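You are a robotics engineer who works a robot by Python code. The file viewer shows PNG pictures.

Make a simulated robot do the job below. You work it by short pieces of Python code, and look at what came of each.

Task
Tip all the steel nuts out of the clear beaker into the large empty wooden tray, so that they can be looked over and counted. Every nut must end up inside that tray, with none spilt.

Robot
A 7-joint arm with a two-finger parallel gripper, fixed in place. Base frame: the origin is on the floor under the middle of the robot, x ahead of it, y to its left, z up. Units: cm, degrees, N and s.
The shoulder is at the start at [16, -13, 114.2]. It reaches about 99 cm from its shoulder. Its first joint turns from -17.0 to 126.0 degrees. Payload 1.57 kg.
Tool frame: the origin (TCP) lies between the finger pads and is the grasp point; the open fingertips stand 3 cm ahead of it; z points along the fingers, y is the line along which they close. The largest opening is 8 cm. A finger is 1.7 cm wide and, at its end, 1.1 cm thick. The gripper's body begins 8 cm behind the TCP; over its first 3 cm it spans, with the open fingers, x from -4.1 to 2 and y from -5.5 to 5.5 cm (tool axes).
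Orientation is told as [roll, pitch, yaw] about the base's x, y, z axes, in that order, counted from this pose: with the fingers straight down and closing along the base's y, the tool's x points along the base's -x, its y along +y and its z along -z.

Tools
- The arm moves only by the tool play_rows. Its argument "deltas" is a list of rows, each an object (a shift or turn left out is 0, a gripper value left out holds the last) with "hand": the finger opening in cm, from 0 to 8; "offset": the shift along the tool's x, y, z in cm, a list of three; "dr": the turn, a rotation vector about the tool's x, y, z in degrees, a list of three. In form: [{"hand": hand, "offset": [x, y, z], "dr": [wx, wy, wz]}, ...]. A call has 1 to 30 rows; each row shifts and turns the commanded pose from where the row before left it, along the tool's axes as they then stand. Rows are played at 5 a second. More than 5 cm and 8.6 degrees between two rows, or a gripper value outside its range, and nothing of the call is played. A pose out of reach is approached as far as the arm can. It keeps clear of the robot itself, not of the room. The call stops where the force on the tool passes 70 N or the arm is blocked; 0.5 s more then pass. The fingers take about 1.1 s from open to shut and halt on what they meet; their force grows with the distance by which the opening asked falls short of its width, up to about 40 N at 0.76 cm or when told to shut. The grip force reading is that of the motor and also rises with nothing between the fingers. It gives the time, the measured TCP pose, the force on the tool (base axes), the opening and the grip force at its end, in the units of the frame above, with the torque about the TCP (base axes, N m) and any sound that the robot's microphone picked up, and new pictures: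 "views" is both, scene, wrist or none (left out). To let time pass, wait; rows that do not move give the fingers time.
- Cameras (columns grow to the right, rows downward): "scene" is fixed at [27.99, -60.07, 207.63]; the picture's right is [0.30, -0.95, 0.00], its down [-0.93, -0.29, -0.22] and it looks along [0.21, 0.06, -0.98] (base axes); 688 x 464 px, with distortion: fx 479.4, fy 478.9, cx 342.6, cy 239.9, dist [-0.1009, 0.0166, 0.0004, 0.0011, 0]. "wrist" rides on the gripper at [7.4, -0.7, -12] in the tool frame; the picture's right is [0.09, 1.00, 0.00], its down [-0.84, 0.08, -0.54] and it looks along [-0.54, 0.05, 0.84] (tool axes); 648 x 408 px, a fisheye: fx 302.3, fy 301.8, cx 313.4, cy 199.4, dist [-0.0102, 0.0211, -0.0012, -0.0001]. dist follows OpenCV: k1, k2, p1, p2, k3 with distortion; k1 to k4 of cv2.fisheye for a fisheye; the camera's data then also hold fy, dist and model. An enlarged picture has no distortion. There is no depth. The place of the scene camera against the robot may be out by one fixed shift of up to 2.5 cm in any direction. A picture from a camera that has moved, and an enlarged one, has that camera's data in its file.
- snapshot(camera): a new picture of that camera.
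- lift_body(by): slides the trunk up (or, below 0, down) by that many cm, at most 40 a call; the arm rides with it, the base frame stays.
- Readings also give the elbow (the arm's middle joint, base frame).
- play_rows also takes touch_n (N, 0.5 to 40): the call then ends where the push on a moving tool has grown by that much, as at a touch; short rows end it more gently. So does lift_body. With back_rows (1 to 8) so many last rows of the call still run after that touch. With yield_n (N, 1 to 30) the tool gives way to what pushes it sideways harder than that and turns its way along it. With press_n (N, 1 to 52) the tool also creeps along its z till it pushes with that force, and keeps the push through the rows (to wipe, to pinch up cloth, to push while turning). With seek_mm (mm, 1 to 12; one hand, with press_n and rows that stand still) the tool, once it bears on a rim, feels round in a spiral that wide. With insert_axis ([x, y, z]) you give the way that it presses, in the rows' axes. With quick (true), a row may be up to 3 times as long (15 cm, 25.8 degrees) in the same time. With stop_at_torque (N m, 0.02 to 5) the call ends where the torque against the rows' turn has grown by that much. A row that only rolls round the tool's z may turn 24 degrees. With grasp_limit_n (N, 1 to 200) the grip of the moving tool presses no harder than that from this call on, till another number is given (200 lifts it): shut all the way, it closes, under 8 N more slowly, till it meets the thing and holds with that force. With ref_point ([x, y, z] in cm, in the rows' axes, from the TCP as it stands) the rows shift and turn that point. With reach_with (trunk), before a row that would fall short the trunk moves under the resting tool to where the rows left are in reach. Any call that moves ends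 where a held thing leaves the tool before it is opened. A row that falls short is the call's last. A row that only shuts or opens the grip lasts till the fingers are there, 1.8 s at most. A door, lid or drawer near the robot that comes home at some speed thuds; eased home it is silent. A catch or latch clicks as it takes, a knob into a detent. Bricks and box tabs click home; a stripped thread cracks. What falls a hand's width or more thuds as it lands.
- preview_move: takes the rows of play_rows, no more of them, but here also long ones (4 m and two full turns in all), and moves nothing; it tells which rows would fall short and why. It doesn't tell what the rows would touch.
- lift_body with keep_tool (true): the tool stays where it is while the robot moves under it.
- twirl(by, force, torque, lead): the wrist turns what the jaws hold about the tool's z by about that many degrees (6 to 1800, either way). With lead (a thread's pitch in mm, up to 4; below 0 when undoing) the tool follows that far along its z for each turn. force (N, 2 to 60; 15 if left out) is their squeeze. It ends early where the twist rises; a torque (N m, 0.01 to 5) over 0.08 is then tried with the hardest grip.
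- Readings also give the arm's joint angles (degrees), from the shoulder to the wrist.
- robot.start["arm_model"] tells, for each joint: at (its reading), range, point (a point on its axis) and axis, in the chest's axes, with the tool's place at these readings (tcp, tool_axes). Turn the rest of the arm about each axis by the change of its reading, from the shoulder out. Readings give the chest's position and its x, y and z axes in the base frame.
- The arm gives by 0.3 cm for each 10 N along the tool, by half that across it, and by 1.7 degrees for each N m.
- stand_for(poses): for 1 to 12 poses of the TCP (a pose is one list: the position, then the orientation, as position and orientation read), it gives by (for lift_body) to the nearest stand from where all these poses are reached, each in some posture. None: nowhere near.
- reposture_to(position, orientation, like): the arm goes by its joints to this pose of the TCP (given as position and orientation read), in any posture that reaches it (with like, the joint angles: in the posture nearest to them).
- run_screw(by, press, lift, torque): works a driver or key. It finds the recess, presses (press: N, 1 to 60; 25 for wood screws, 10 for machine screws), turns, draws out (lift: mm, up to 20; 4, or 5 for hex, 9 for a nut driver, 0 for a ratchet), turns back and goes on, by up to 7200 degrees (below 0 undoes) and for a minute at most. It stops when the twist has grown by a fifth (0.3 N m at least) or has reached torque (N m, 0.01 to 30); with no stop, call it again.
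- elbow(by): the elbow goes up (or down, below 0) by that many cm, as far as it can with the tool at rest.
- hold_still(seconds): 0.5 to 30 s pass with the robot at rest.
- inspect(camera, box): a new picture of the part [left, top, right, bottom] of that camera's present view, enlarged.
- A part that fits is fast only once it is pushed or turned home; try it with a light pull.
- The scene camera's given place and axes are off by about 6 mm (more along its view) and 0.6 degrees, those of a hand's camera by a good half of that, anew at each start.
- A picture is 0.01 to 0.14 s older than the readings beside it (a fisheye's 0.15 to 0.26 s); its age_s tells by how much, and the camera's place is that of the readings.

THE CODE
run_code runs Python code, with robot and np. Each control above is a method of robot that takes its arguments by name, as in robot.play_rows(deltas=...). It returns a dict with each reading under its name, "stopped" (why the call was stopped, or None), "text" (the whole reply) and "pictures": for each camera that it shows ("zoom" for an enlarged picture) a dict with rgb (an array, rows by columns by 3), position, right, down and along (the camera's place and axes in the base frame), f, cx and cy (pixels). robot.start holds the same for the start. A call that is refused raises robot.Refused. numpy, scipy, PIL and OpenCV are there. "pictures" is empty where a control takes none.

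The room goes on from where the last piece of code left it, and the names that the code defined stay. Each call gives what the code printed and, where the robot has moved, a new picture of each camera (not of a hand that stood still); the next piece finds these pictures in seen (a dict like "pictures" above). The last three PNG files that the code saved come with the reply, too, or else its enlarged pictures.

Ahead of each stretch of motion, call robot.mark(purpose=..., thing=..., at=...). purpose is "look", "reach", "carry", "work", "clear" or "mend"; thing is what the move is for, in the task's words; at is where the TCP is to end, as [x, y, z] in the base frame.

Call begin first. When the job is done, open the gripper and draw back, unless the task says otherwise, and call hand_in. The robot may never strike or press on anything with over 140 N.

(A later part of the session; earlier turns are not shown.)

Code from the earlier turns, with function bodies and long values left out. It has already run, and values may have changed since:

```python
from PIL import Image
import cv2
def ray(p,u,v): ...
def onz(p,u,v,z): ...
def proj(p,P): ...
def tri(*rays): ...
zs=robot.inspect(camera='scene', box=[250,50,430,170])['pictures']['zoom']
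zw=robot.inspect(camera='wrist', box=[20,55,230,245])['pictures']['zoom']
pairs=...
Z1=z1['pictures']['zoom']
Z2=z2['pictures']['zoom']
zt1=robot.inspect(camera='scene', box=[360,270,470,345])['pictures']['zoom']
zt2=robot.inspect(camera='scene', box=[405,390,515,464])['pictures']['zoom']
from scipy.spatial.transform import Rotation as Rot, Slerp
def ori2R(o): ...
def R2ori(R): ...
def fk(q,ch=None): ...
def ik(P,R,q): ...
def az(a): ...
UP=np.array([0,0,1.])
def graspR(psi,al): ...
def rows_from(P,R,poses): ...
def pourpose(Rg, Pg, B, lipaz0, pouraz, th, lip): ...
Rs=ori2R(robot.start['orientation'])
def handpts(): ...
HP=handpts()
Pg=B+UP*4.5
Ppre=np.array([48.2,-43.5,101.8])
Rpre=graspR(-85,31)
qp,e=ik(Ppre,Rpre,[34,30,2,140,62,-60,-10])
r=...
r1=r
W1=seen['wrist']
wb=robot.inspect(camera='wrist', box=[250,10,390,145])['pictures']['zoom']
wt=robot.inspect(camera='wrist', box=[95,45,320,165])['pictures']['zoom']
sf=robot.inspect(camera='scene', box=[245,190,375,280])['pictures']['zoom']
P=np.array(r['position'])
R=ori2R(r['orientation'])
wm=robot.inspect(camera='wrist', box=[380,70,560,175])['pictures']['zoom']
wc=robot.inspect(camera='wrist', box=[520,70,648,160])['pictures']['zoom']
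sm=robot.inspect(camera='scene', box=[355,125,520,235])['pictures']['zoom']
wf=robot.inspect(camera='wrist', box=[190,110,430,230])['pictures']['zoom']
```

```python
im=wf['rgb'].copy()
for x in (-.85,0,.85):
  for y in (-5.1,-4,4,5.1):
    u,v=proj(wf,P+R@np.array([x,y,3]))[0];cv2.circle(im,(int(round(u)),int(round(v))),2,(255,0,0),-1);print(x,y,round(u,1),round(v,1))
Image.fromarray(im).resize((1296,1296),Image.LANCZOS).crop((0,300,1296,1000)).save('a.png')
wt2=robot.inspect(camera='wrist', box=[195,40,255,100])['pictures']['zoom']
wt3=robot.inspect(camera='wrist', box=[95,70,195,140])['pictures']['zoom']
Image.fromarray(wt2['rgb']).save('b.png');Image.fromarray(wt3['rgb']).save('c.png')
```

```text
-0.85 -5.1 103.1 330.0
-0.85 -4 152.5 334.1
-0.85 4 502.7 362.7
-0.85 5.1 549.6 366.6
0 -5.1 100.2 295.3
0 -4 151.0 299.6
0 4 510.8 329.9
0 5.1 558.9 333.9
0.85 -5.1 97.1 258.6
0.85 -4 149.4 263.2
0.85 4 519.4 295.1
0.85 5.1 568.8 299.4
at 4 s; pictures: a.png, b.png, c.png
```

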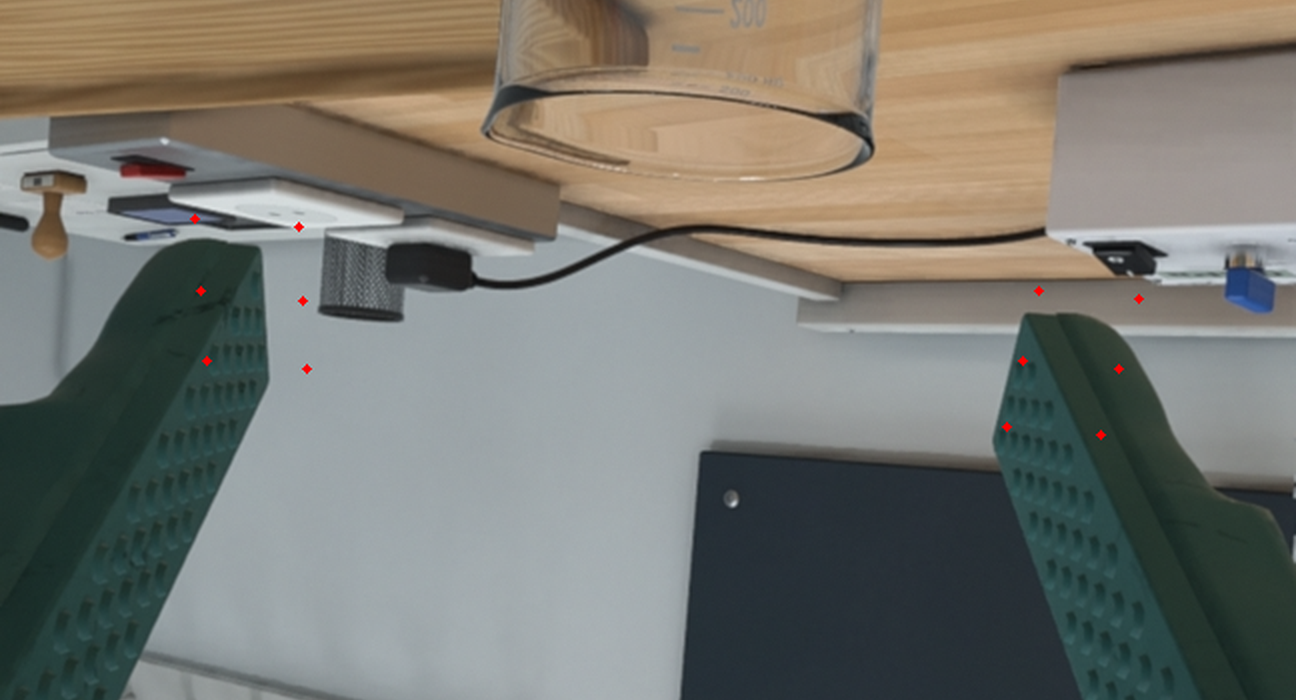

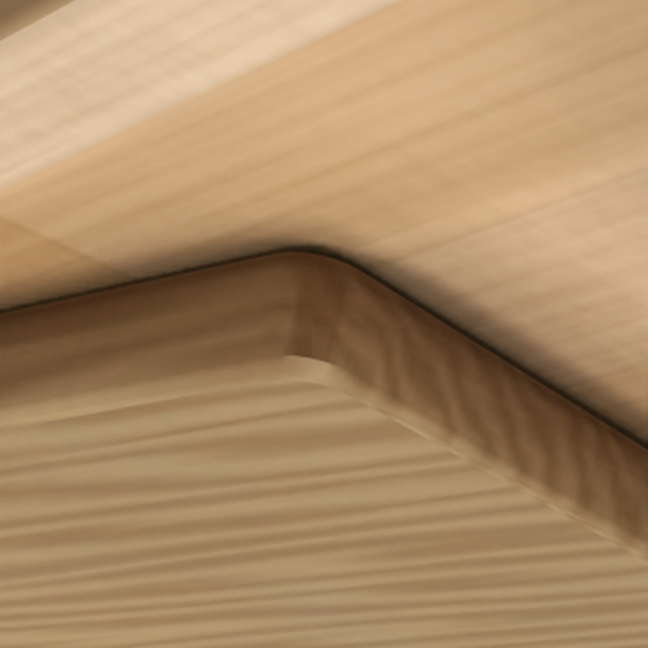

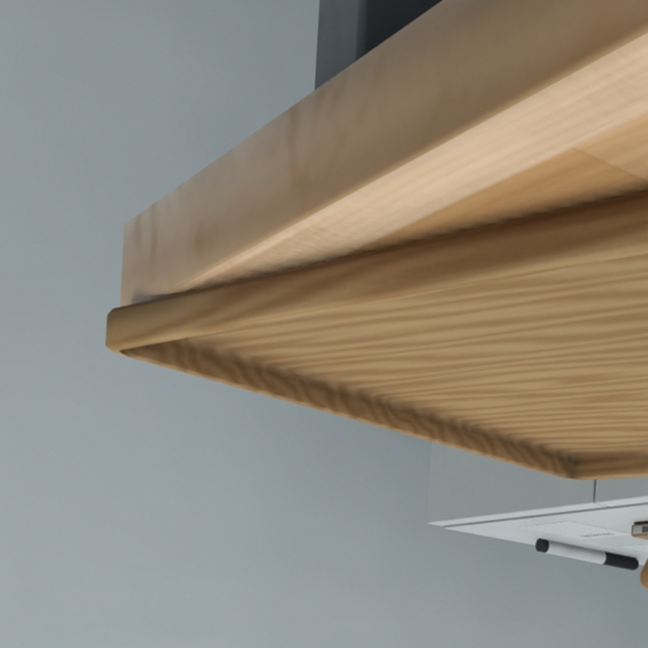

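```python
from scipy.optimize import least_squares
P1=np.array(r1['position']);R1=ori2R(r1['orientation'])
feat={k:[('s',zs,a),('w0',zw,b)] for k,(a,b) in pairs.items()}
feat['fork k corner R'].append(('w1',wc,(597,372)))
feat['a'].append(('w1',wc,(445,574)))
feat['penend']=[('s',sm,(214,415)),('w1',wm,(50,301))]
feat['pentip']=[('s',sm,(233,205)),('w1',wm,(299,317)),('w0',zw,(34,252))]
for i,(a,b,c) in enumerate(zip([(99,102),(123,126)],[(571,262),(495,275)],[(191,318),(158,301)])): feat['tp%d'%i]=[('s',sm,a),('w1',wm,b),('w0',zw,c)]
for i,(a,b) in enumerate([((217,131),(400,330)),((270,146),(344,347)),((228,82),(458,336))]): feat['scr%d'%i]=[('s',sm,a),('w1',wm,b)]
feat['trayA']=[('s',zt1,(58,234)),('w1',wt2,(310,358))]
feat['trayC']=[('s',zt2,(610,238)),('w1',wt3,(578,478))]
feat['trayD']=[('s',zt2,(104,419)),('w1',wt3,(106,346))]
feat['spout']=[('s',Z1,(356,317)),('w1',wb,(149,567))]
names=list(feat)
def corr(p,dp,dr):
    q=dict(p);Rr=Rot.from_rotvec(np.radians(dr)).as_matrix()
    q['position']=np.array(p['position'])+dp
    for k in('right','down','along'): q[k]=Rr@np.array(p[k])
    return q
def cam(kind,p,x):
    if kind=='s': return corr(p,x[0:3],x[3:6])
    Rt=Rs if kind=='w0' else R1
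    e=x[12:15] if kind=='w0' else (x[15:18] if kind=='w1' else 0)
    return corr(p,Rt@x[6:9],Rt@x[9:12]+e)
def ang(c,uv,X):
    o,d=ray(c,*uv);v=X-o;v/=np.linalg.norm(v);return np.degrees(np.cross(v,d))
def res(x):
    out=[x[0:3]/1.6,x[3:6]/0.45,x[6:9]/0.25,x[9:12]/0.3,x[12:18]/0.12,[(x[18]-4.03)/0.1,(x[19]-2.95)/0.2,(x[20]-.8)/.08]]
    g,L,w=x[18:21]
    for (sx,sy),uv in {(1,-1):(130,273),(-1,-1):(134.5,339),(1,1):(513,306.5),(-1,1):(496.5,370.5)}.items():
        out.append(ang(cam('wf',wf,x),uv,P1+R1@np.array([sx*w,sy*g,L]))/0.15)
    for (sx,sy),uv in {(-1,1):(336,167),(-1,-1):(293,342)}.items():
        out.append(ang(cam('s',sf,x),uv,P1+R1@np.array([sx*w,sy*g,L]))/0.06)
    for i,n in enumerate(names):
        X=x[21+3*i:24+3*i]
        for kind,p,uv in feat[n]: out.append(ang(cam(kind,p,x),uv,X)/(0.05 if kind=='s' else 0.12))
    return np.concatenate([np.ravel(o) for o in out])
x0=np.r_[np.zeros(18),4,3,.8,np.concatenate([tri(*[ray(p,*uv) for _,p,uv in feat[n]])[0] for n in names])]
sol=least_squares(res,x0,loss='soft_l1');X=sol.x
print(sol.cost,X[:21].round(2))
for i,n in enumerate(names): print(n,X[21+3*i:24+3*i].round(2))
```

```text
9.566546616195861 [ 1.54 -1.37 -0.84 -0.09  0.45 -0.12  0.13  0.21  0.07 -0.16  0.03 -0.06
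  0.01  0.01  0.02 -0.02 -0.06  0.02  4.11  2.9   0.8 ]
plate [ 89.4  -27.94  86.88]
fork k corner L [ 69.31 -30.41  86.78]
fork k corner R [ 72.73 -39.39  86.81]
pic corner [ 87.48 -33.13  86.82]
pic cornerL [ 84.47 -25.3   86.86]
o [ 78.86 -31.56  86.98]
tape1 [ 78.67 -55.53  86.69]
tape2 [ 97.65 -36.07  86.55]
a [ 94.46 -53.23  87.41]
penend [ 62.75 -68.46  86.62]
pentip [ 76.52 -65.83  86.62]
tp0 [ 80.77 -55.59  86.84]
tp1 [ 79.52 -57.61  86.85]
scr0 [ 80.75 -63.48  87.51]
scr1 [ 80.75 -67.05  87.5 ]
scr2 [ 84.2  -63.27  87.48]
trayA [ 38.81 -65.    87.77]
trayC [  21.18 -104.8    88.1 ]
trayD [  8.31 -86.96  87.89]
spout [ 46.43 -58.35  95.54]
at 4 s; pictures: none, as the robot has not moved
```

```python
cZ1=cam('s',Z1,X);cwb=cam('w1',wb,X)
def circ_res(c,uv,C,z,rad):
    t=np.linspace(0,2*np.pi,1440)
    pts=proj(c,np.stack([C[0]+rad*np.cos(t),C[1]+rad*np.sin(t),z+0*t],1))
    return cv2.pointPolygonTest(pts.astype(np.float32),(float(uv[0]),float(uv[1])),True)
def side_res(c,uv,C,rad):
    o,d=ray(c,*uv);d2=d[:2]/np.linalg.norm(d[:2]);v=np.array(C)-o[:2]
    return (abs(d2[0]*v[1]-d2[1]*v[0])-rad)*40
def bres(b):
    C=b[:2];z0,z1_,rb,rr=b[2:]
    o=[]
    for uv in [(256,222),(439,222),(347,130),(281,158),(413,158)]: o.append(circ_res(cZ1,uv,C,z1_,rr))
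    for uv in [(260,275),(341,342),(290,324),(400,318)]: o.append(circ_res(cZ1,uv,C,z0+.3,rb))
    for uv in [(452,575),(345,603),(300,533)]: o.append(circ_res(cwb,uv,C,z1_,rr))
    for uv in [(325,78)]: o.append(circ_res(cwb,uv,C,z0+.1,rb-.1))
    for uv in [(187,160),(163,500),(483,175),(455,510)]: o.append(side_res(cwb,uv,C,rb))
    return np.array(o)
sb=least_squares(bres,[50,-57,86,95.5,3.3,3.5],diff_step=1e-3);print(sb.x.round(2),sb.fun.round(1))
Bc=sb.x
sp=X[21+3*names.index('spout'):][:3];print('spout az',np.degrees(np.arctan2(sp[1]-Bc[1],sp[0]-Bc[0]))%360,np.hypot(sp[1]-Bc[1],sp[0]-Bc[0]))
# tray corner base
o,d=ray(cam('w1',wt2,X),322,253);A=X[21+3*names.index('trayA'):][:3]
t=np.linalg.norm(A[:2]-o[:2])/np.linalg.norm(d[:2]);print('tray base',o+t*d)
cZ2=cam('s',Z2,X)
TR=np.array([onz(cZ2,*uv,87.9) for uv in [(218,166),(366,117),(469,386),(312,443)]]);print(TR.round(1),TR.mean(0))
E=np.array([onz(cZ2,*uv,86.1) for uv in [(90,0),(324,451)]]);print(E.round(1))
```

```text
[ 50.04 -56.88  86.04  95.53   3.46   3.55] [ 1.1 -0.9  0.2  1.  -0.1 -1.8 -0.1 -1.   1.3 -0.4 -1.2 -0.7  0.   0.9
 -1.5 -0.6  0.3]
spout az 202.23373558902168 3.896401389796071
tray base [ 38.82876859 -65.00286341  86.28155742]
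[[  39.   -64.9   87.9]
 [  51.7  -82.8   87.9]
 [  21.2 -104.8   87.9]
 [   8.3  -86.9   87.9]] [ 30.06785456 -84.86314313  87.9       ]
[[ 56.7 -40.   86.1]
 [  7.5 -89.1  86.1]]
at 4 s; pictures: none, as the robot has not moved
```

```python
B=np.array([50.04,-56.88,86.05]);HB=9.5;RB=3.55
Rg=graspR(-85,23);Pg=B+UP*4.7-0.5*Rg[:,2]
def cur(r): return np.array(r['position']),ori2R(r['orientation'])
def ease(n): 
    s=np.linspace(0,1,n+1)[1:];return s*s*(3-2*s)
def bez(ps,s):
    ps=[np.array(p,float) for p in ps]
    while len(ps)>1: ps=[a*(1-s)+b*s for a,b in zip(ps,ps[1:])]
    return ps[0]
P,R=cur(r1)
Pi=Pg-6.5*Rg[:,2]
sl=Slerp([0,1],Rot.from_matrix([R,Rg]))
poses=[(bez([P,Pi-2.5*Rg[:,2],Pi],s),sl(s).as_matrix()) for s in ease(8)]
rows=rows_from(P,R,poses)
print(robot.preview_move(deltas=rows+rows_from(Pi,Rg,[(Pg,Rg)]))['text'])
robot.mark(purpose='reach',thing='clear beaker',at=[float(v) for v in Pg])
r2=robot.play_rows(deltas=rows,views='both');print(r2['text']);print(Pi,R2ori(Rg))
wb2=robot.inspect(camera='wrist', box=[210,70,410,270])['pictures']['zoom']
sf2=robot.inspect(camera='scene', box=[270,210,385,287])['pictures']['zoom']
Image.fromarray(wb2['rgb']).save('a.png');Image.fromarray(sf2['rgb']).save('b.png')
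```

```text
every row is in reach
t: 6.4
position: [49.67, -50.49, 93.65]
orientation: [0.3, -66.9, -85.3]
ft_force: [0.2, 0.2, 0.0]
wrist_torque: [-0.02, -0.01, -0.04]
finger_gap: 8.02
grasp_force: 0.1
joint angles: [29.2, 47.9, 1.3, 132.8, 56.6, -68.2, 0.3]
elbow: [44.34, -28.76, 138.36]
joints allow a turn about the tool's z of: [210.0, -210.0]
trunk travel left (down, up): [-71.7, 7.3]
chest position: [16.04, -0.11, 114.12]
chest axes: [[1.0, 0.0, -0.0005], [0.0, 1.0, 0.0001], [0.0005, -0.0001, 1.0]]
[ 49.47840901 -50.46098562  93.4851179 ] [ 6.36110936e-15 -6.70000000e+01 -8.50000000e+01]
at 6 s; pictures: scene, wrist, a.png, b.png
```

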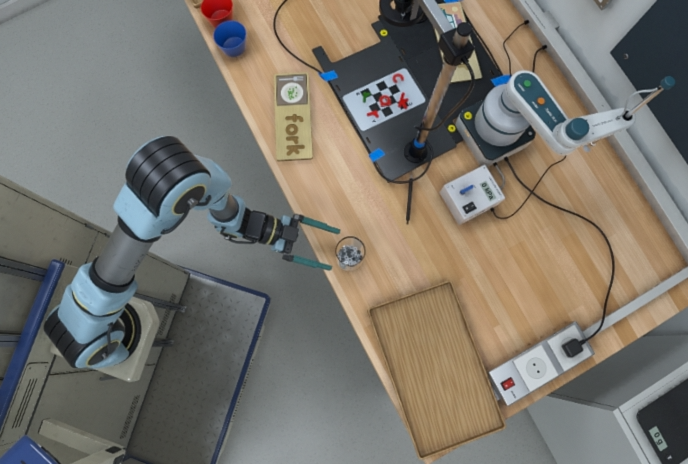

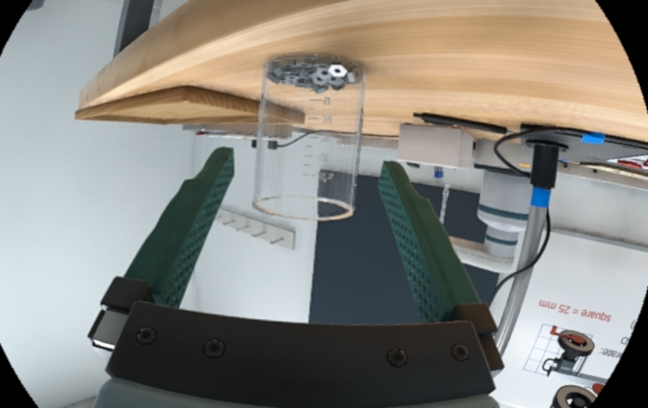

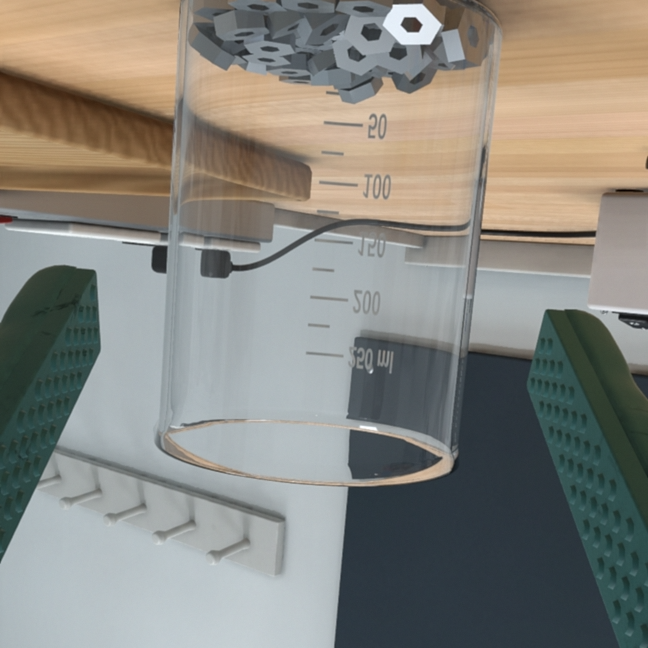

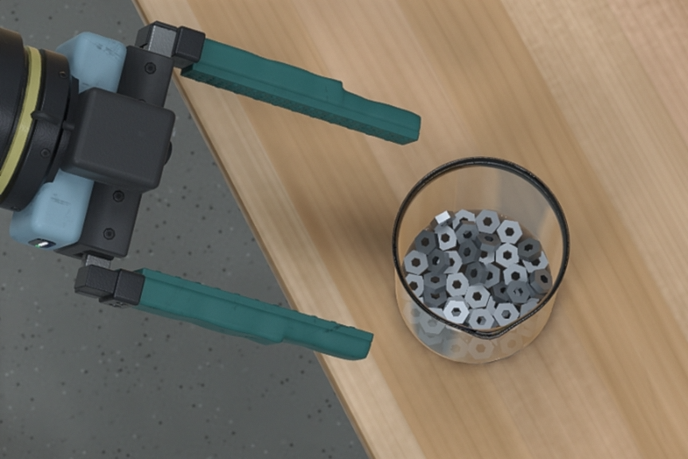

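```python
P2,R2=cur(r2)
def wcam(p,R): return corr(p,R@X[6:9],R@X[9:12])
c2=wcam(wb2,R2)
def bres2(b):
    C=b[:2];z0,z1_,rb,rr=b[2:]
    o=list(bres(b))
    for uv in [(178,50),(161,400),(497,80),(462,400)]: o.append(side_res(c2,uv,C,rb)*1.5)
    for uv in [(340,486),(456,462)]: o.append(circ_res(c2,uv,C,z1_,rr))
    return np.array(o)
sb2=least_squares(bres2,sb.x,diff_step=1e-3);print(sb2.x.round(2),sb2.fun.round(1))
s3=least_squares(lambda C:[side_res(c2,uv,C,sb2.x[4]) for uv in [(178,50),(161,400),(497,80),(462,400)]],sb.x[:2]);print(s3.x,s3.fun)
print('in tool',R2.T@(np.r_[s3.x,90.75]-P2))
csf=cam('s',sf2,X)
print(proj(csf,[P2+R2@np.array([-.8,y,2.9]) for y in (-4.11,4.11)]))
```

```text
[ 50.17 -56.86  86.02  95.54   3.46   3.5 ] [-1.  -1.6  2.3  1.5  1.5 -2.9 -3.  -3.6 -0.3  2.2 -0.9 -1.8  0.5  6.
  3.6 -6.3 -5.4 -4.9 -5.6  4.5  3.7 -1.2 -2.4]
[ 50.25603476 -56.90995509] [ 0.22245976 -0.22333693  0.26646157 -0.26732953]
in tool [0.13832582 0.02101767 7.06750906]
[[376.42637604 329.50709085]
 [420.16577437 135.41066041]]
at 6 s; pictures: none, as the robot has not moved
```

```python
rows=rows_from(Pi,Rg,[(Pi+(Pg-Pi)*s,Rg) for s in ease(6)])
rows.append({'hand':0})
r3=robot.play_rows(deltas=rows,grasp_limit_n=25,views='both');print(r3['text']);print(Pg)
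wb3=robot.inspect(camera='wrist', box=[190,50,430,290])['pictures']['zoom']
sf3=robot.inspect(camera='scene', box=[280,215,395,292])['pictures']['zoom']
Image.fromarray(wb3['rgb']).save('a.png');Image.fromarray(sf3['rgb']).save('b.png')
```

```text
t: 8.6
position: [50.07, -56.49, 90.85]
orientation: [0.0, -66.9, -85.0]
ft_force: [-0.1, 0.2, -0.9]
wrist_torque: [-0.01, -0.02, 0.01]
finger_gap: 6.91
grasp_force: 21.3
joint angles: [33.6, 52.9, -1.9, 125.4, 50.4, -64.6, -0.4]
elbow: [44.34, -32.23, 135.08]
joints allow a turn about the tool's z of: [260.0, -240.0]
trunk travel left (down, up): [-71.7, 7.3]
chest position: [16.04, -0.12, 114.11]
chest axes: [[1.0, 0.0, -0.0005], [0.0, 1.0, 0.0003], [0.0005, -0.0003, 1.0]]
[ 49.99988636 -56.42149897  90.94536556]
at 9 s; pictures: scene, wrist, a.png, b.png
```

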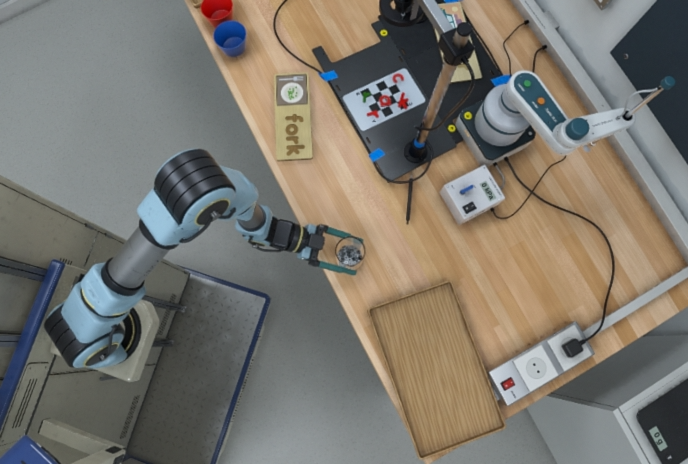

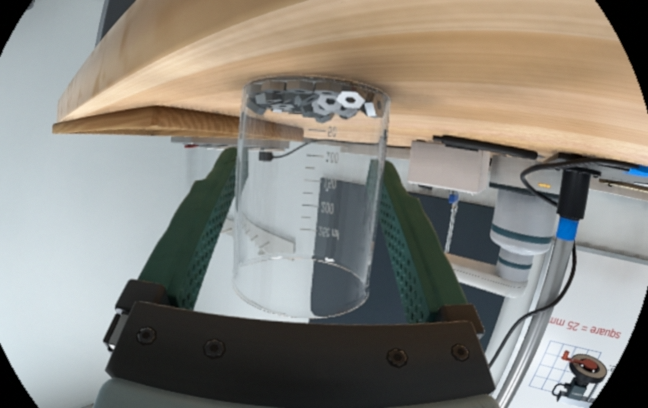

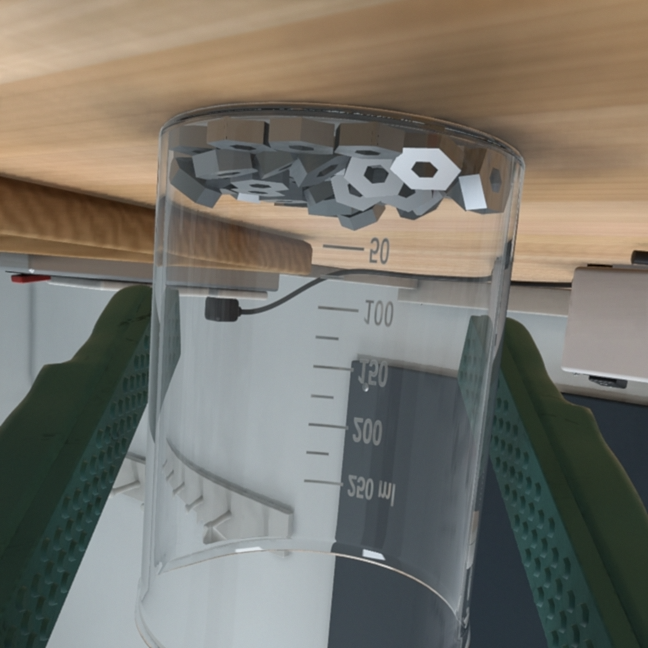

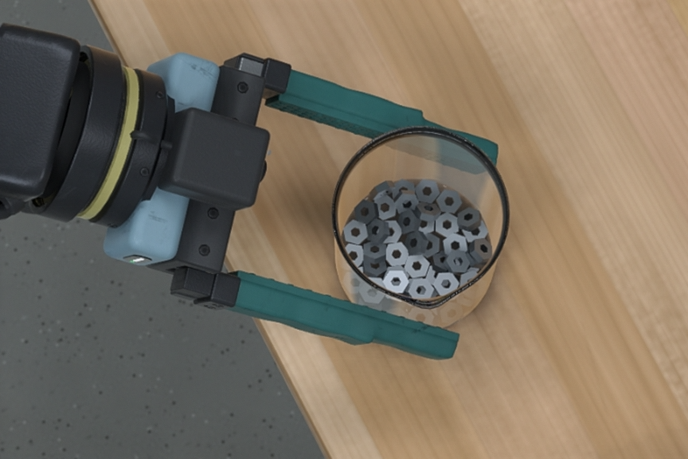

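```python
B=np.array([50.06,-56.9,86.05]);ZT=86.05
LAZ=202.5
TC=TR.mean(0);tl=az(215.7);ts=az(305.7)
FP=np.array([[x,y,3] for x in (-.85,.85) for y in (-4.6,4.6)]+[[x,y,z] for x in (-1,1) for y in (-5.3,5.3) for z in (-.5,-8)])
def lipxy(a,h,b=0.7): 
    p=TC+tl*a+ts*b;return np.array([p[0],p[1],ZT+h])
def clear(P,R):
    H=HP@R.T+P;over=(H[:,0]-H[:,1])>94.5
    Rb=R@Rg.T;t=np.linspace(0,2*np.pi,36)
    cyl=np.array([B+[3.55*np.cos(a),3.55*np.sin(a),z] for a in t for z in (0,HB)])
    cy=(cyl-Pg)@Rb.T+P
    return 'hand %.1f fing %.1f beaker %.1f'%((H[over,2].min()-ZT) if over.any() else 99,(FP@R.T+P)[:,2].min()-ZT,cy[:,2].min()-ZT)
for paz in (202,207,212):
    keys=[(Pg+UP*7,Rg)]
    print('paz',paz)
    for th,a,h in [(30,-8,11),(60,-3.5,7),(75,-3.5,5),(90,-3.5,3.4),(100,-3.5,2.9),(110,-4.5,2.8),(120,-6,2.8),(130,-7,3),(140,-7,3.5)]:
        P,R,_=pourpose(Rg,Pg,B,LAZ,paz,th,lipxy(a,h));keys.append((P,R))
        if paz==207: print(th,P.round(1),clear(P,R))
    pv=robot.preview_move(deltas=rows_from(Pg,Rg,keys));print(pv['text'],[k for k in pv])
```

```text
paz 202
every row is in reach ['stopped', 'text', 'every row is in reach', 'pictures']
paz 207
30 [ 41.7 -77.9  94.9] hand 5.8 fing 4.6 beaker 2.8
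60 [ 38.3 -80.3  93.9] hand 6.1 fing 2.5 beaker 2.3
75 [ 37.9 -80.5  93.4] hand 5.0 fing 1.9 beaker 2.5
90 [ 37.2 -80.9  93.1] hand 3.6 fing 1.8 beaker 3.4
100 [ 36.6 -81.2  93.4] hand 2.7 fing 2.2 beaker 2.9
110 [ 36.7 -81.   93.9] hand 2.2 fing 2.7 beaker 2.8
120 [ 37.1 -80.5  94.3] hand 1.8 fing 3.4 beaker 2.8
130 [ 37.  -80.4  94.8] hand 1.5 fing 3.9 beaker 3.0
140 [ 36.1 -80.9  95.4] hand 1.5 fing 4.4 beaker 3.5
every row is in reach ['stopped', 'text', 'every row is in reach', 'pictures']
paz 212
every row is in reach ['stopped', 'text', 'every row is in reach', 'pictures']
at 9 s; pictures: scene, wrist
```

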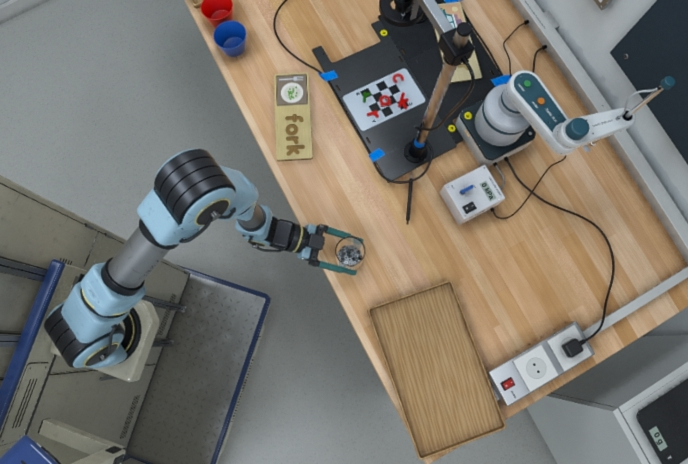

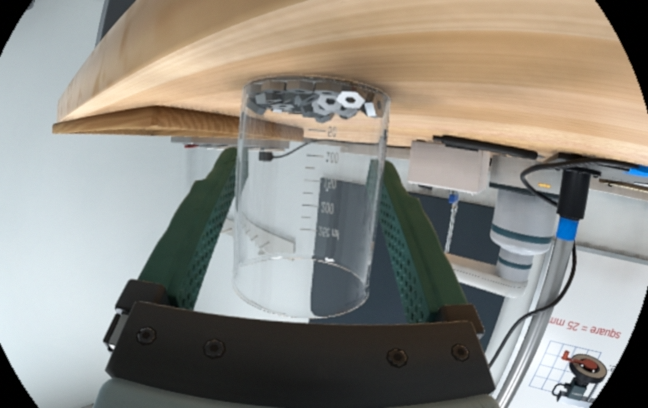

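```python
def box(xs,ys,zs): return [[x,y,z] for x in xs for y in ys for z in zs]
HP=np.array(box((-2,2),(-5.5,5.5),(-8,-10.5))+box((-4.1,2),(-2.1,2.1),(-8,-12))+box((-3,3),(-4.5,4.5),(-10.5,-13))+box((6,9.9),(-2.3,1),(-12.5,-15))+box((6,8.6),(-2.3,1),(-11,))
   +[[rr*np.cos(a),rr*np.sin(a),z] for a in np.radians(range(0,360,30)) for rr,z in ((4.2,-13),(4.2,-17),(5.5,-22.5))])
PAZ=207
for th,a,h in [(60,-3.5,8),(75,-3.5,5.2),(90,-3.5,3.4),(100,-3.5,2.8),(110,-4.5,2.7),(120,-6,2.8),(130,-7,3),(140,-7,3.5)]:
    P,R,_=pourpose(Rg,Pg,B,LAZ,PAZ,th,lipxy(a,h));print(th,clear(P,R))
Pa,Ra,_=pourpose(Rg,Pg,B,LAZ,PAZ,55,lipxy(-3.5,9))
def carry(s,Pa,th1):
    u=np.clip((s-.3)/.7,0,1)
    _,R,_=pourpose(Rg,Pg,B,LAZ,LAZ+(PAZ-LAZ)*u,th1*u**1.6,np.zeros(3))
    return bez([Pg,Pg+UP*9,np.array([45,-70,99.5]),Pa],s),R
poses=[carry(s,Pa,55) for s in ease(22)]
for P,R in poses: print(P.round(1),clear(P,R))
rows=rows_from(Pg,Rg,poses)
print(max(np.linalg.norm(r['offset']) for r in rows),max(np.linalg.norm(r['dr']) for r in rows))
```

```text
60 hand 7.1 fing 3.5 beaker 3.3
75 hand 5.2 fing 2.1 beaker 2.7
90 hand 3.8 fing 1.8 beaker 3.4
100 hand 3.1 fing 2.1 beaker 2.8
110 hand 3.0 fing 2.6 beaker 2.7
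120 hand 3.0 fing 3.4 beaker 2.8
130 hand 2.9 fing 3.9 beaker 3.0
140 hand 2.7 fing 4.4 beaker 3.5
[ 50.  -56.4  91.1] hand 6.3 fing 3.1 beaker 0.2
[ 50.  -56.4  91.6] hand 6.8 fing 3.6 beaker 0.6
[ 50.  -56.5  92.2] hand 7.5 fing 4.2 beaker 1.3
[ 49.9 -56.7  93.1] hand 8.3 fing 5.1 beaker 2.1
[ 49.7 -57.1  94. ] hand 9.3 fing 6.0 beaker 3.1
[ 49.5 -57.7  95. ] hand 7.7 fing 7.0 beaker 4.0
[ 49.2 -58.5  95.9] hand 8.6 fing 7.9 beaker 4.9
[ 48.7 -59.6  96.7] hand 7.0 fing 8.7 beaker 5.7
[ 48.2 -61.   97.3] hand 7.7 fing 9.2 beaker 6.3
[ 47.5 -62.7  97.8] hand 8.5 fing 9.4 beaker 6.6
[ 46.7 -64.5  98.1] hand 8.6 fing 9.4 beaker 6.7
[ 45.8 -66.5  98.2] hand 9.0 fing 9.2 beaker 6.6
[ 44.8 -68.5  98.2] hand 8.8 fing 8.7 beaker 6.4
[ 43.8 -70.6  98. ] hand 8.9 fing 8.1 beaker 6.0
[ 42.8 -72.6  97.6] hand 9.0 fing 7.5 beaker 5.5
[ 41.8 -74.4  97.3] hand 9.1 fing 6.7 beaker 5.1
[ 40.9 -76.1  96.8] hand 9.1 fing 6.0 beaker 4.7
[ 40.  -77.5  96.4] hand 9.0 fing 5.4 beaker 4.3
[ 39.3 -78.7  96. ] hand 8.7 fing 4.8 beaker 4.0
[ 38.8 -79.6  95.7] hand 8.2 fing 4.4 beaker 3.7
[ 38.5 -80.1  95.5] hand 7.9 fing 4.1 beaker 3.6
[ 38.3 -80.3  95.4] hand 7.8 fing 4.1 beaker 3.6
2.297331375473574 5.761411454683632
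at 9 s; pictures: none, as the robot has not moved
```

```python
robot.mark(purpose='carry',thing='clear beaker of steel nuts',at=[float(v) for v in Pa])
r4=robot.play_rows(deltas=rows,views='both');print(r4['text']);print(Pa,R2ori(Ra))
wb4=robot.inspect(camera='wrist', box=[190,50,430,290])['pictures']['zoom']
sf4=robot.inspect(camera='scene', box=[330,270,530,464])['pictures']['zoom']
Image.fromarray(wb4['rgb']).save('a.png');Image.fromarray(sf4['rgb']).save('b.png')
```

```text
t: 13.6
position: [38.54, -80.38, 95.38]
orientation: [60.2, -25.4, -128.5]
ft_force: [0.3, 0.2, -1.5]
wrist_torque: [-0.03, 0.03, 0.01]
finger_gap: 6.95
grasp_force: 22.3
joint angles: [97.3, 54.5, 24.8, 103.8, -29.5, -32.7, 54.5]
elbow: [13.19, -47.6, 134.8]
joints allow a turn about the tool's z of: [200.0, -340.0]
trunk travel left (down, up): [-71.7, 7.3]
chest position: [16.05, 0.0, 114.13]
chest axes: [[1.0, -0.0001, -0.0003], [0.0001, 1.0, 0.0007], [0.0003, -0.0007, 1.0]]
[ 38.34773032 -80.30477708  95.42138462] [  60.01057645  -25.57762463 -128.59817182]
at 14 s; pictures: scene, wrist, a.png, b.png
```

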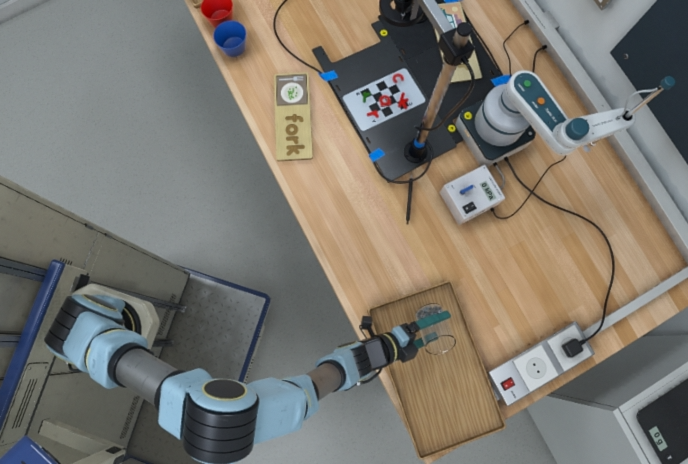

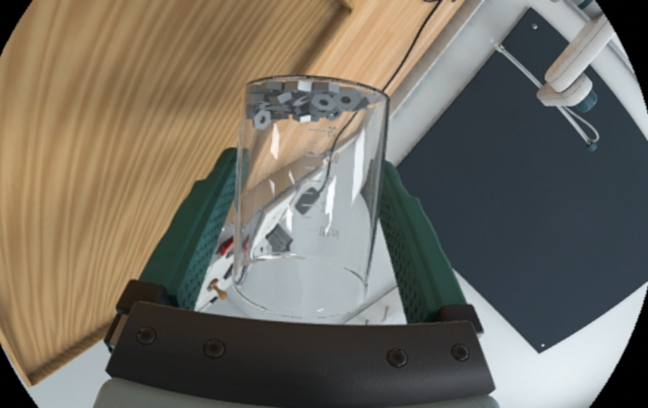

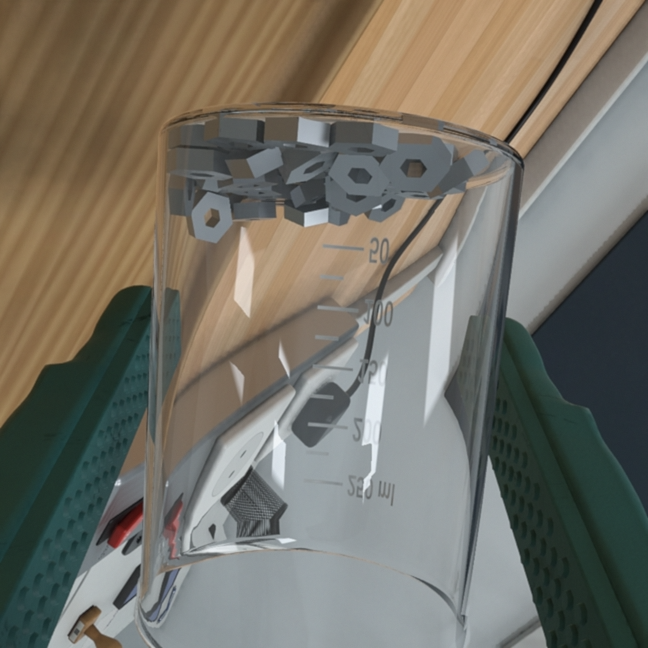

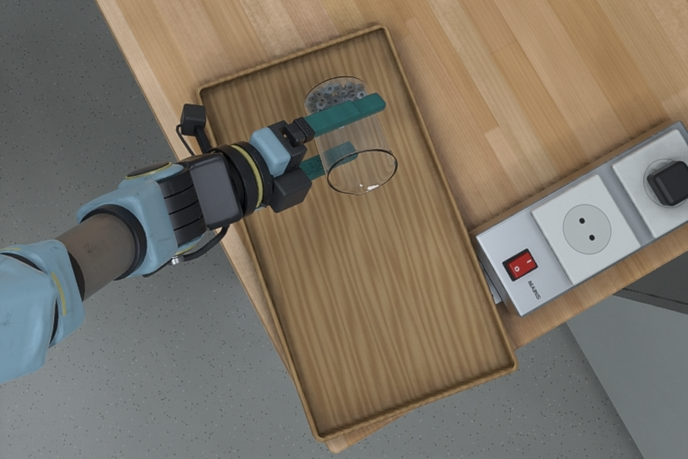

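```python
P4,R4=cur(r4);c4=wcam(seen['wrist'],R4)
im=cv2.resize(c4['rgb'],None,fx=2,fy=2,interpolation=cv2.INTER_CUBIC)
for i in range(4):
    for s in np.linspace(0,1,40):
        u,v=proj(c4,TR[i]*(1-s)+TR[(i+1)%4]*s)[0];cv2.circle(im,(int(2*u+.5),int(2*v+.5)),2,(255,0,0),-1)
Image.fromarray(im).save('a.png')
wz=robot.inspect(camera='wrist', box=[270,0,380,80])['pictures']['zoom'];cz=wcam(wz,R4);im=wz['rgb'].copy()
TI=np.array([p+0.55*(-np.sign((p-TC)@tl)*tl-np.sign((p-TC)@ts)*ts) for p in TR])
for T_,z,col in ((TR,87.9,(255,0,0)),(TI,87.9,(0,255,0)),(TI,86.5,(0,0,255))):
  for i in (0,1):
    for s in np.linspace(0,1,40):
        p=T_[i]*(1-s)+T_[(i+1)%4]*s;p[2]=z
        if (p-cz['position'])@cz['along']>3:
            u,v=proj(cz,p)[0];cv2.circle(im,(int(u+.5),int(v+.5)),2,col,-1)
Image.fromarray(im).save('b.png')
from scipy.interpolate import PchipInterpolator as Pch
KT=[55,75,90,100,110,120,130,140]
fa=Pch(KT,[-3.5,-3,-2.5,-2.5,-3,-4.2,-5.5,-6]);fh=Pch(KT,[9,5.3,3.4,2.8,2.6,2.7,3,3.5]);fp=Pch(KT,[207,207,207,206,205,204,203,202])
def pp(th): return pourpose(Rg,Pg,B,LAZ,float(fp(th)),th,lipxy(float(fa(th)),float(fh(th))))[:2]
print(robot.preview_move(deltas=rows_from(Pa,Ra,[pp(t) for t in np.linspace(58,140,30)]))['text'])
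```

```text
every row is in reach
at 14 s; pictures: scene, wrist, a.png, b.png
```

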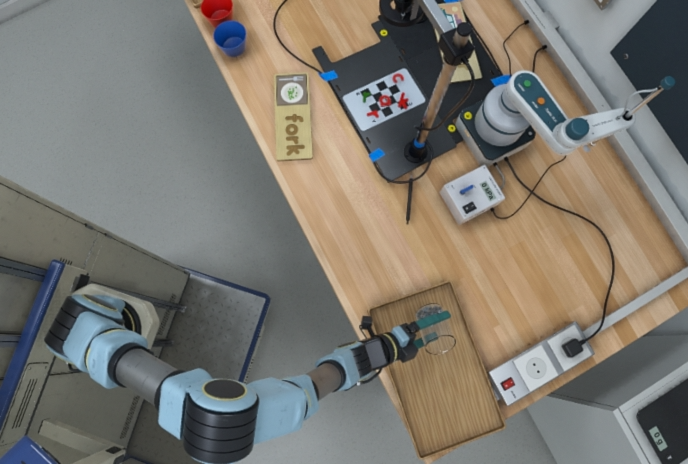

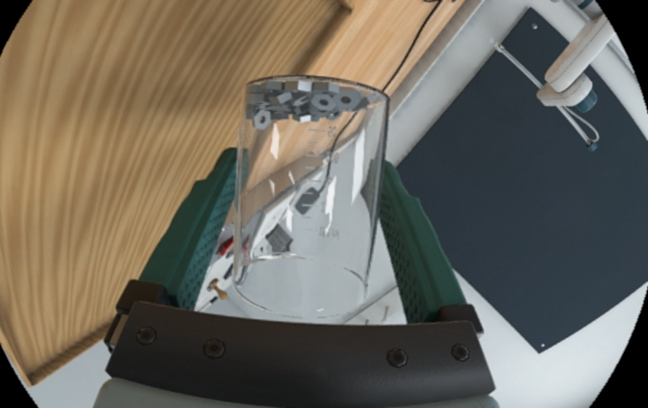

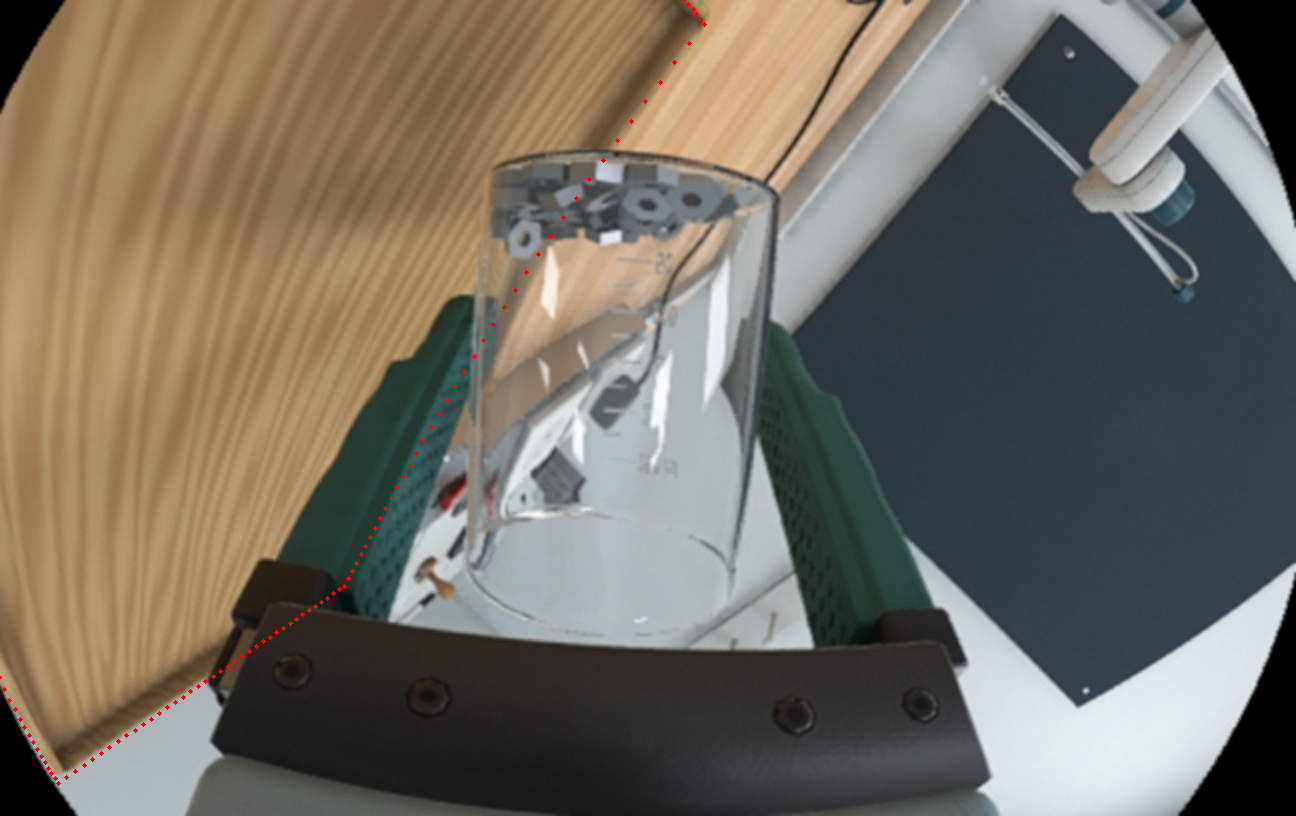

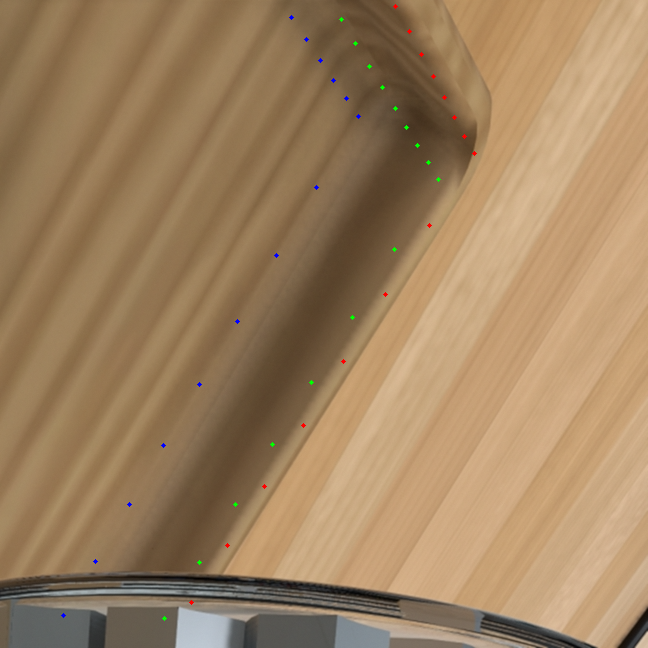

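```python
fth=Pch([0,1,6,12,18,30],[55,57,76,91,100,113])
ths=[float(fth(i)) for i in range(1,31)]
poses=[pp(t) for t in ths]
robot.mark(purpose='work',thing='tip the steel nuts from the beaker into the wooden tray',at=[float(v) for v in pp(125)[0]])
r5=robot.play_rows(deltas=rows_from(Pa,Ra,poses),views='both');print(r5['text']);Pc,Rc=poses[-1];print(Pc,R2ori(Rc))
wb5=robot.inspect(camera='wrist', box=[170,60,430,330])['pictures']['zoom']
sf5=robot.inspect(camera='scene', box=[350,275,520,464])['pictures']['zoom']
Image.fromarray(wb5['rgb']).save('a.png');Image.fromarray(sf5['rgb']).save('b.png')
```

```text
t: 19.9
position: [35.37, -82.01, 93.81]
orientation: [83.1, 28.1, -130.4]
ft_force: [0.0, 0.4, -0.6]
wrist_torque: [-0.03, -0.01, 0.02]
finger_gap: 6.96
grasp_force: 22.1
joint angles: [113.3, 72.6, 36.1, 92.5, -71.6, -45.7, 122.6]
elbow: [2.43, -50.01, 123.21]
joints allow a turn about the tool's z of: [50.0, -360.0]
trunk travel left (down, up): [-71.7, 7.3]
chest position: [16.04, 0.0, 114.09]
chest axes: [[1.0, 0.0, -0.0002], [0.0, 1.0, 0.0007], [0.0002, -0.0007, 1.0]]
[ 35.49446711 -81.92180776  93.84655117] [  83.36462218   27.89318713 -130.36236509]
at 20 s; pictures: scene, wrist, a.png, b.png
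```

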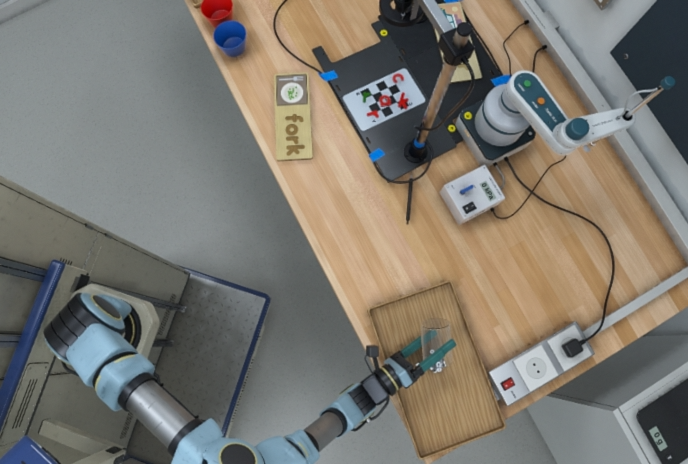

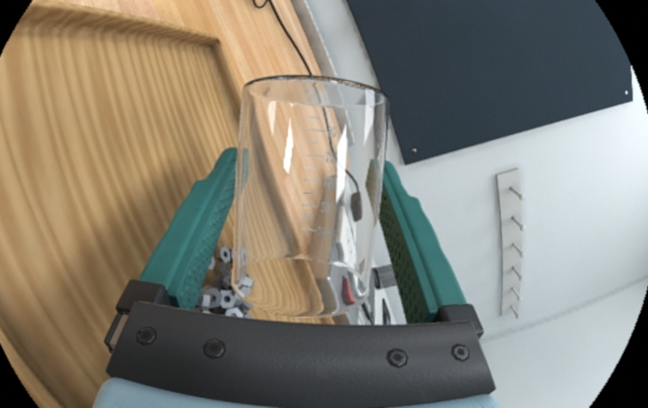

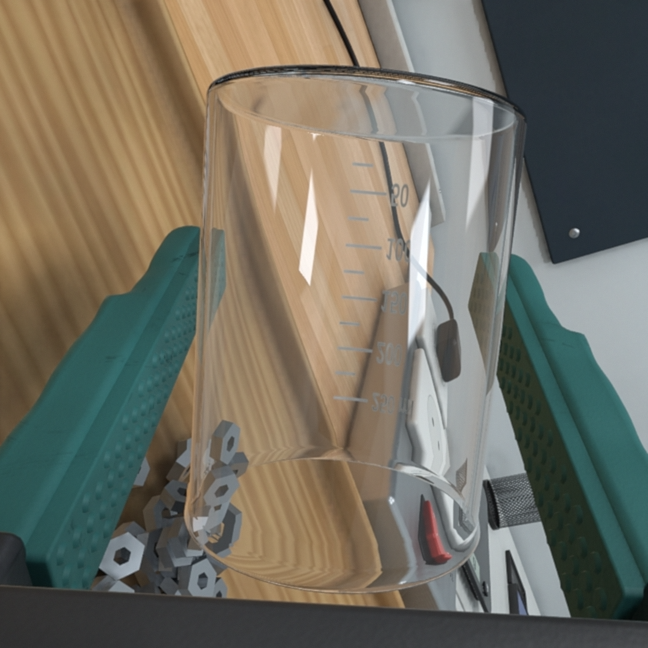

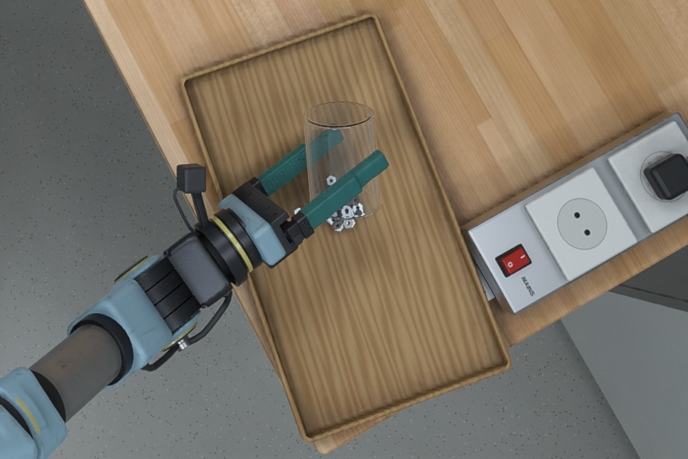

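```python
a0,h0,p0=float(fa(113)),float(fh(113)),float(fp(113))
poses=[pourpose(Rg,Pg,B,LAZ,p0+(203-p0)*s,113+14*s,lipxy(a0+(-7-a0)*s,h0+(3.1-h0)*s))[:2] for s in ease(14)]
print(clear(*poses[7]),clear(*poses[-1]))
robot.mark(purpose='work',thing='tip the last steel nuts into the wooden tray',at=[float(v) for v in poses[-1][0]])
r6=robot.play_rows(deltas=rows_from(Pc,Rc,poses),views='both');print(r6['text']);Pc,Rc=poses[-1];print(Pc,R2ori(Rc))
wb5=robot.inspect(camera='wrist', box=[170,60,430,330])['pictures']['zoom']
sf5=robot.inspect(camera='scene', box=[380,305,490,390])['pictures']['zoom']
Image.fromarray(wb5['rgb']).save('a.png');Image.fromarray(sf5['rgb']).save('b.png')
```

```text
hand 3.1 fing 3.6 beaker 2.9 hand 3.2 fing 4.0 beaker 3.1
t: 23.0
position: [37.32, -80.43, 94.84]
orientation: [91.4, 40.4, -127.5]
ft_force: [0.7, -0.4, -0.9]
wrist_torque: [0.01, 0.0, -0.01]
finger_gap: 6.87
grasp_force: 24.0
joint angles: [112.7, 74.6, 37.2, 95.2, -66.5, -53.3, 127.3]
elbow: [2.82, -50.56, 121.96]
joints allow a turn about the tool's z of: [50.0, -360.0]
trunk travel left (down, up): [-71.7, 7.3]
chest position: [16.04, 0.0, 114.17]
chest axes: [[1.0, 0.0, -0.0001], [0.0, 1.0, 0.0007], [0.0001, -0.0007, 1.0]]
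[ 37.32700276 -80.3465931   94.85818148] [  91.05937735   40.37664456 -127.71430205]
at 23 s; pictures: scene, wrist, a.png, b.png
```

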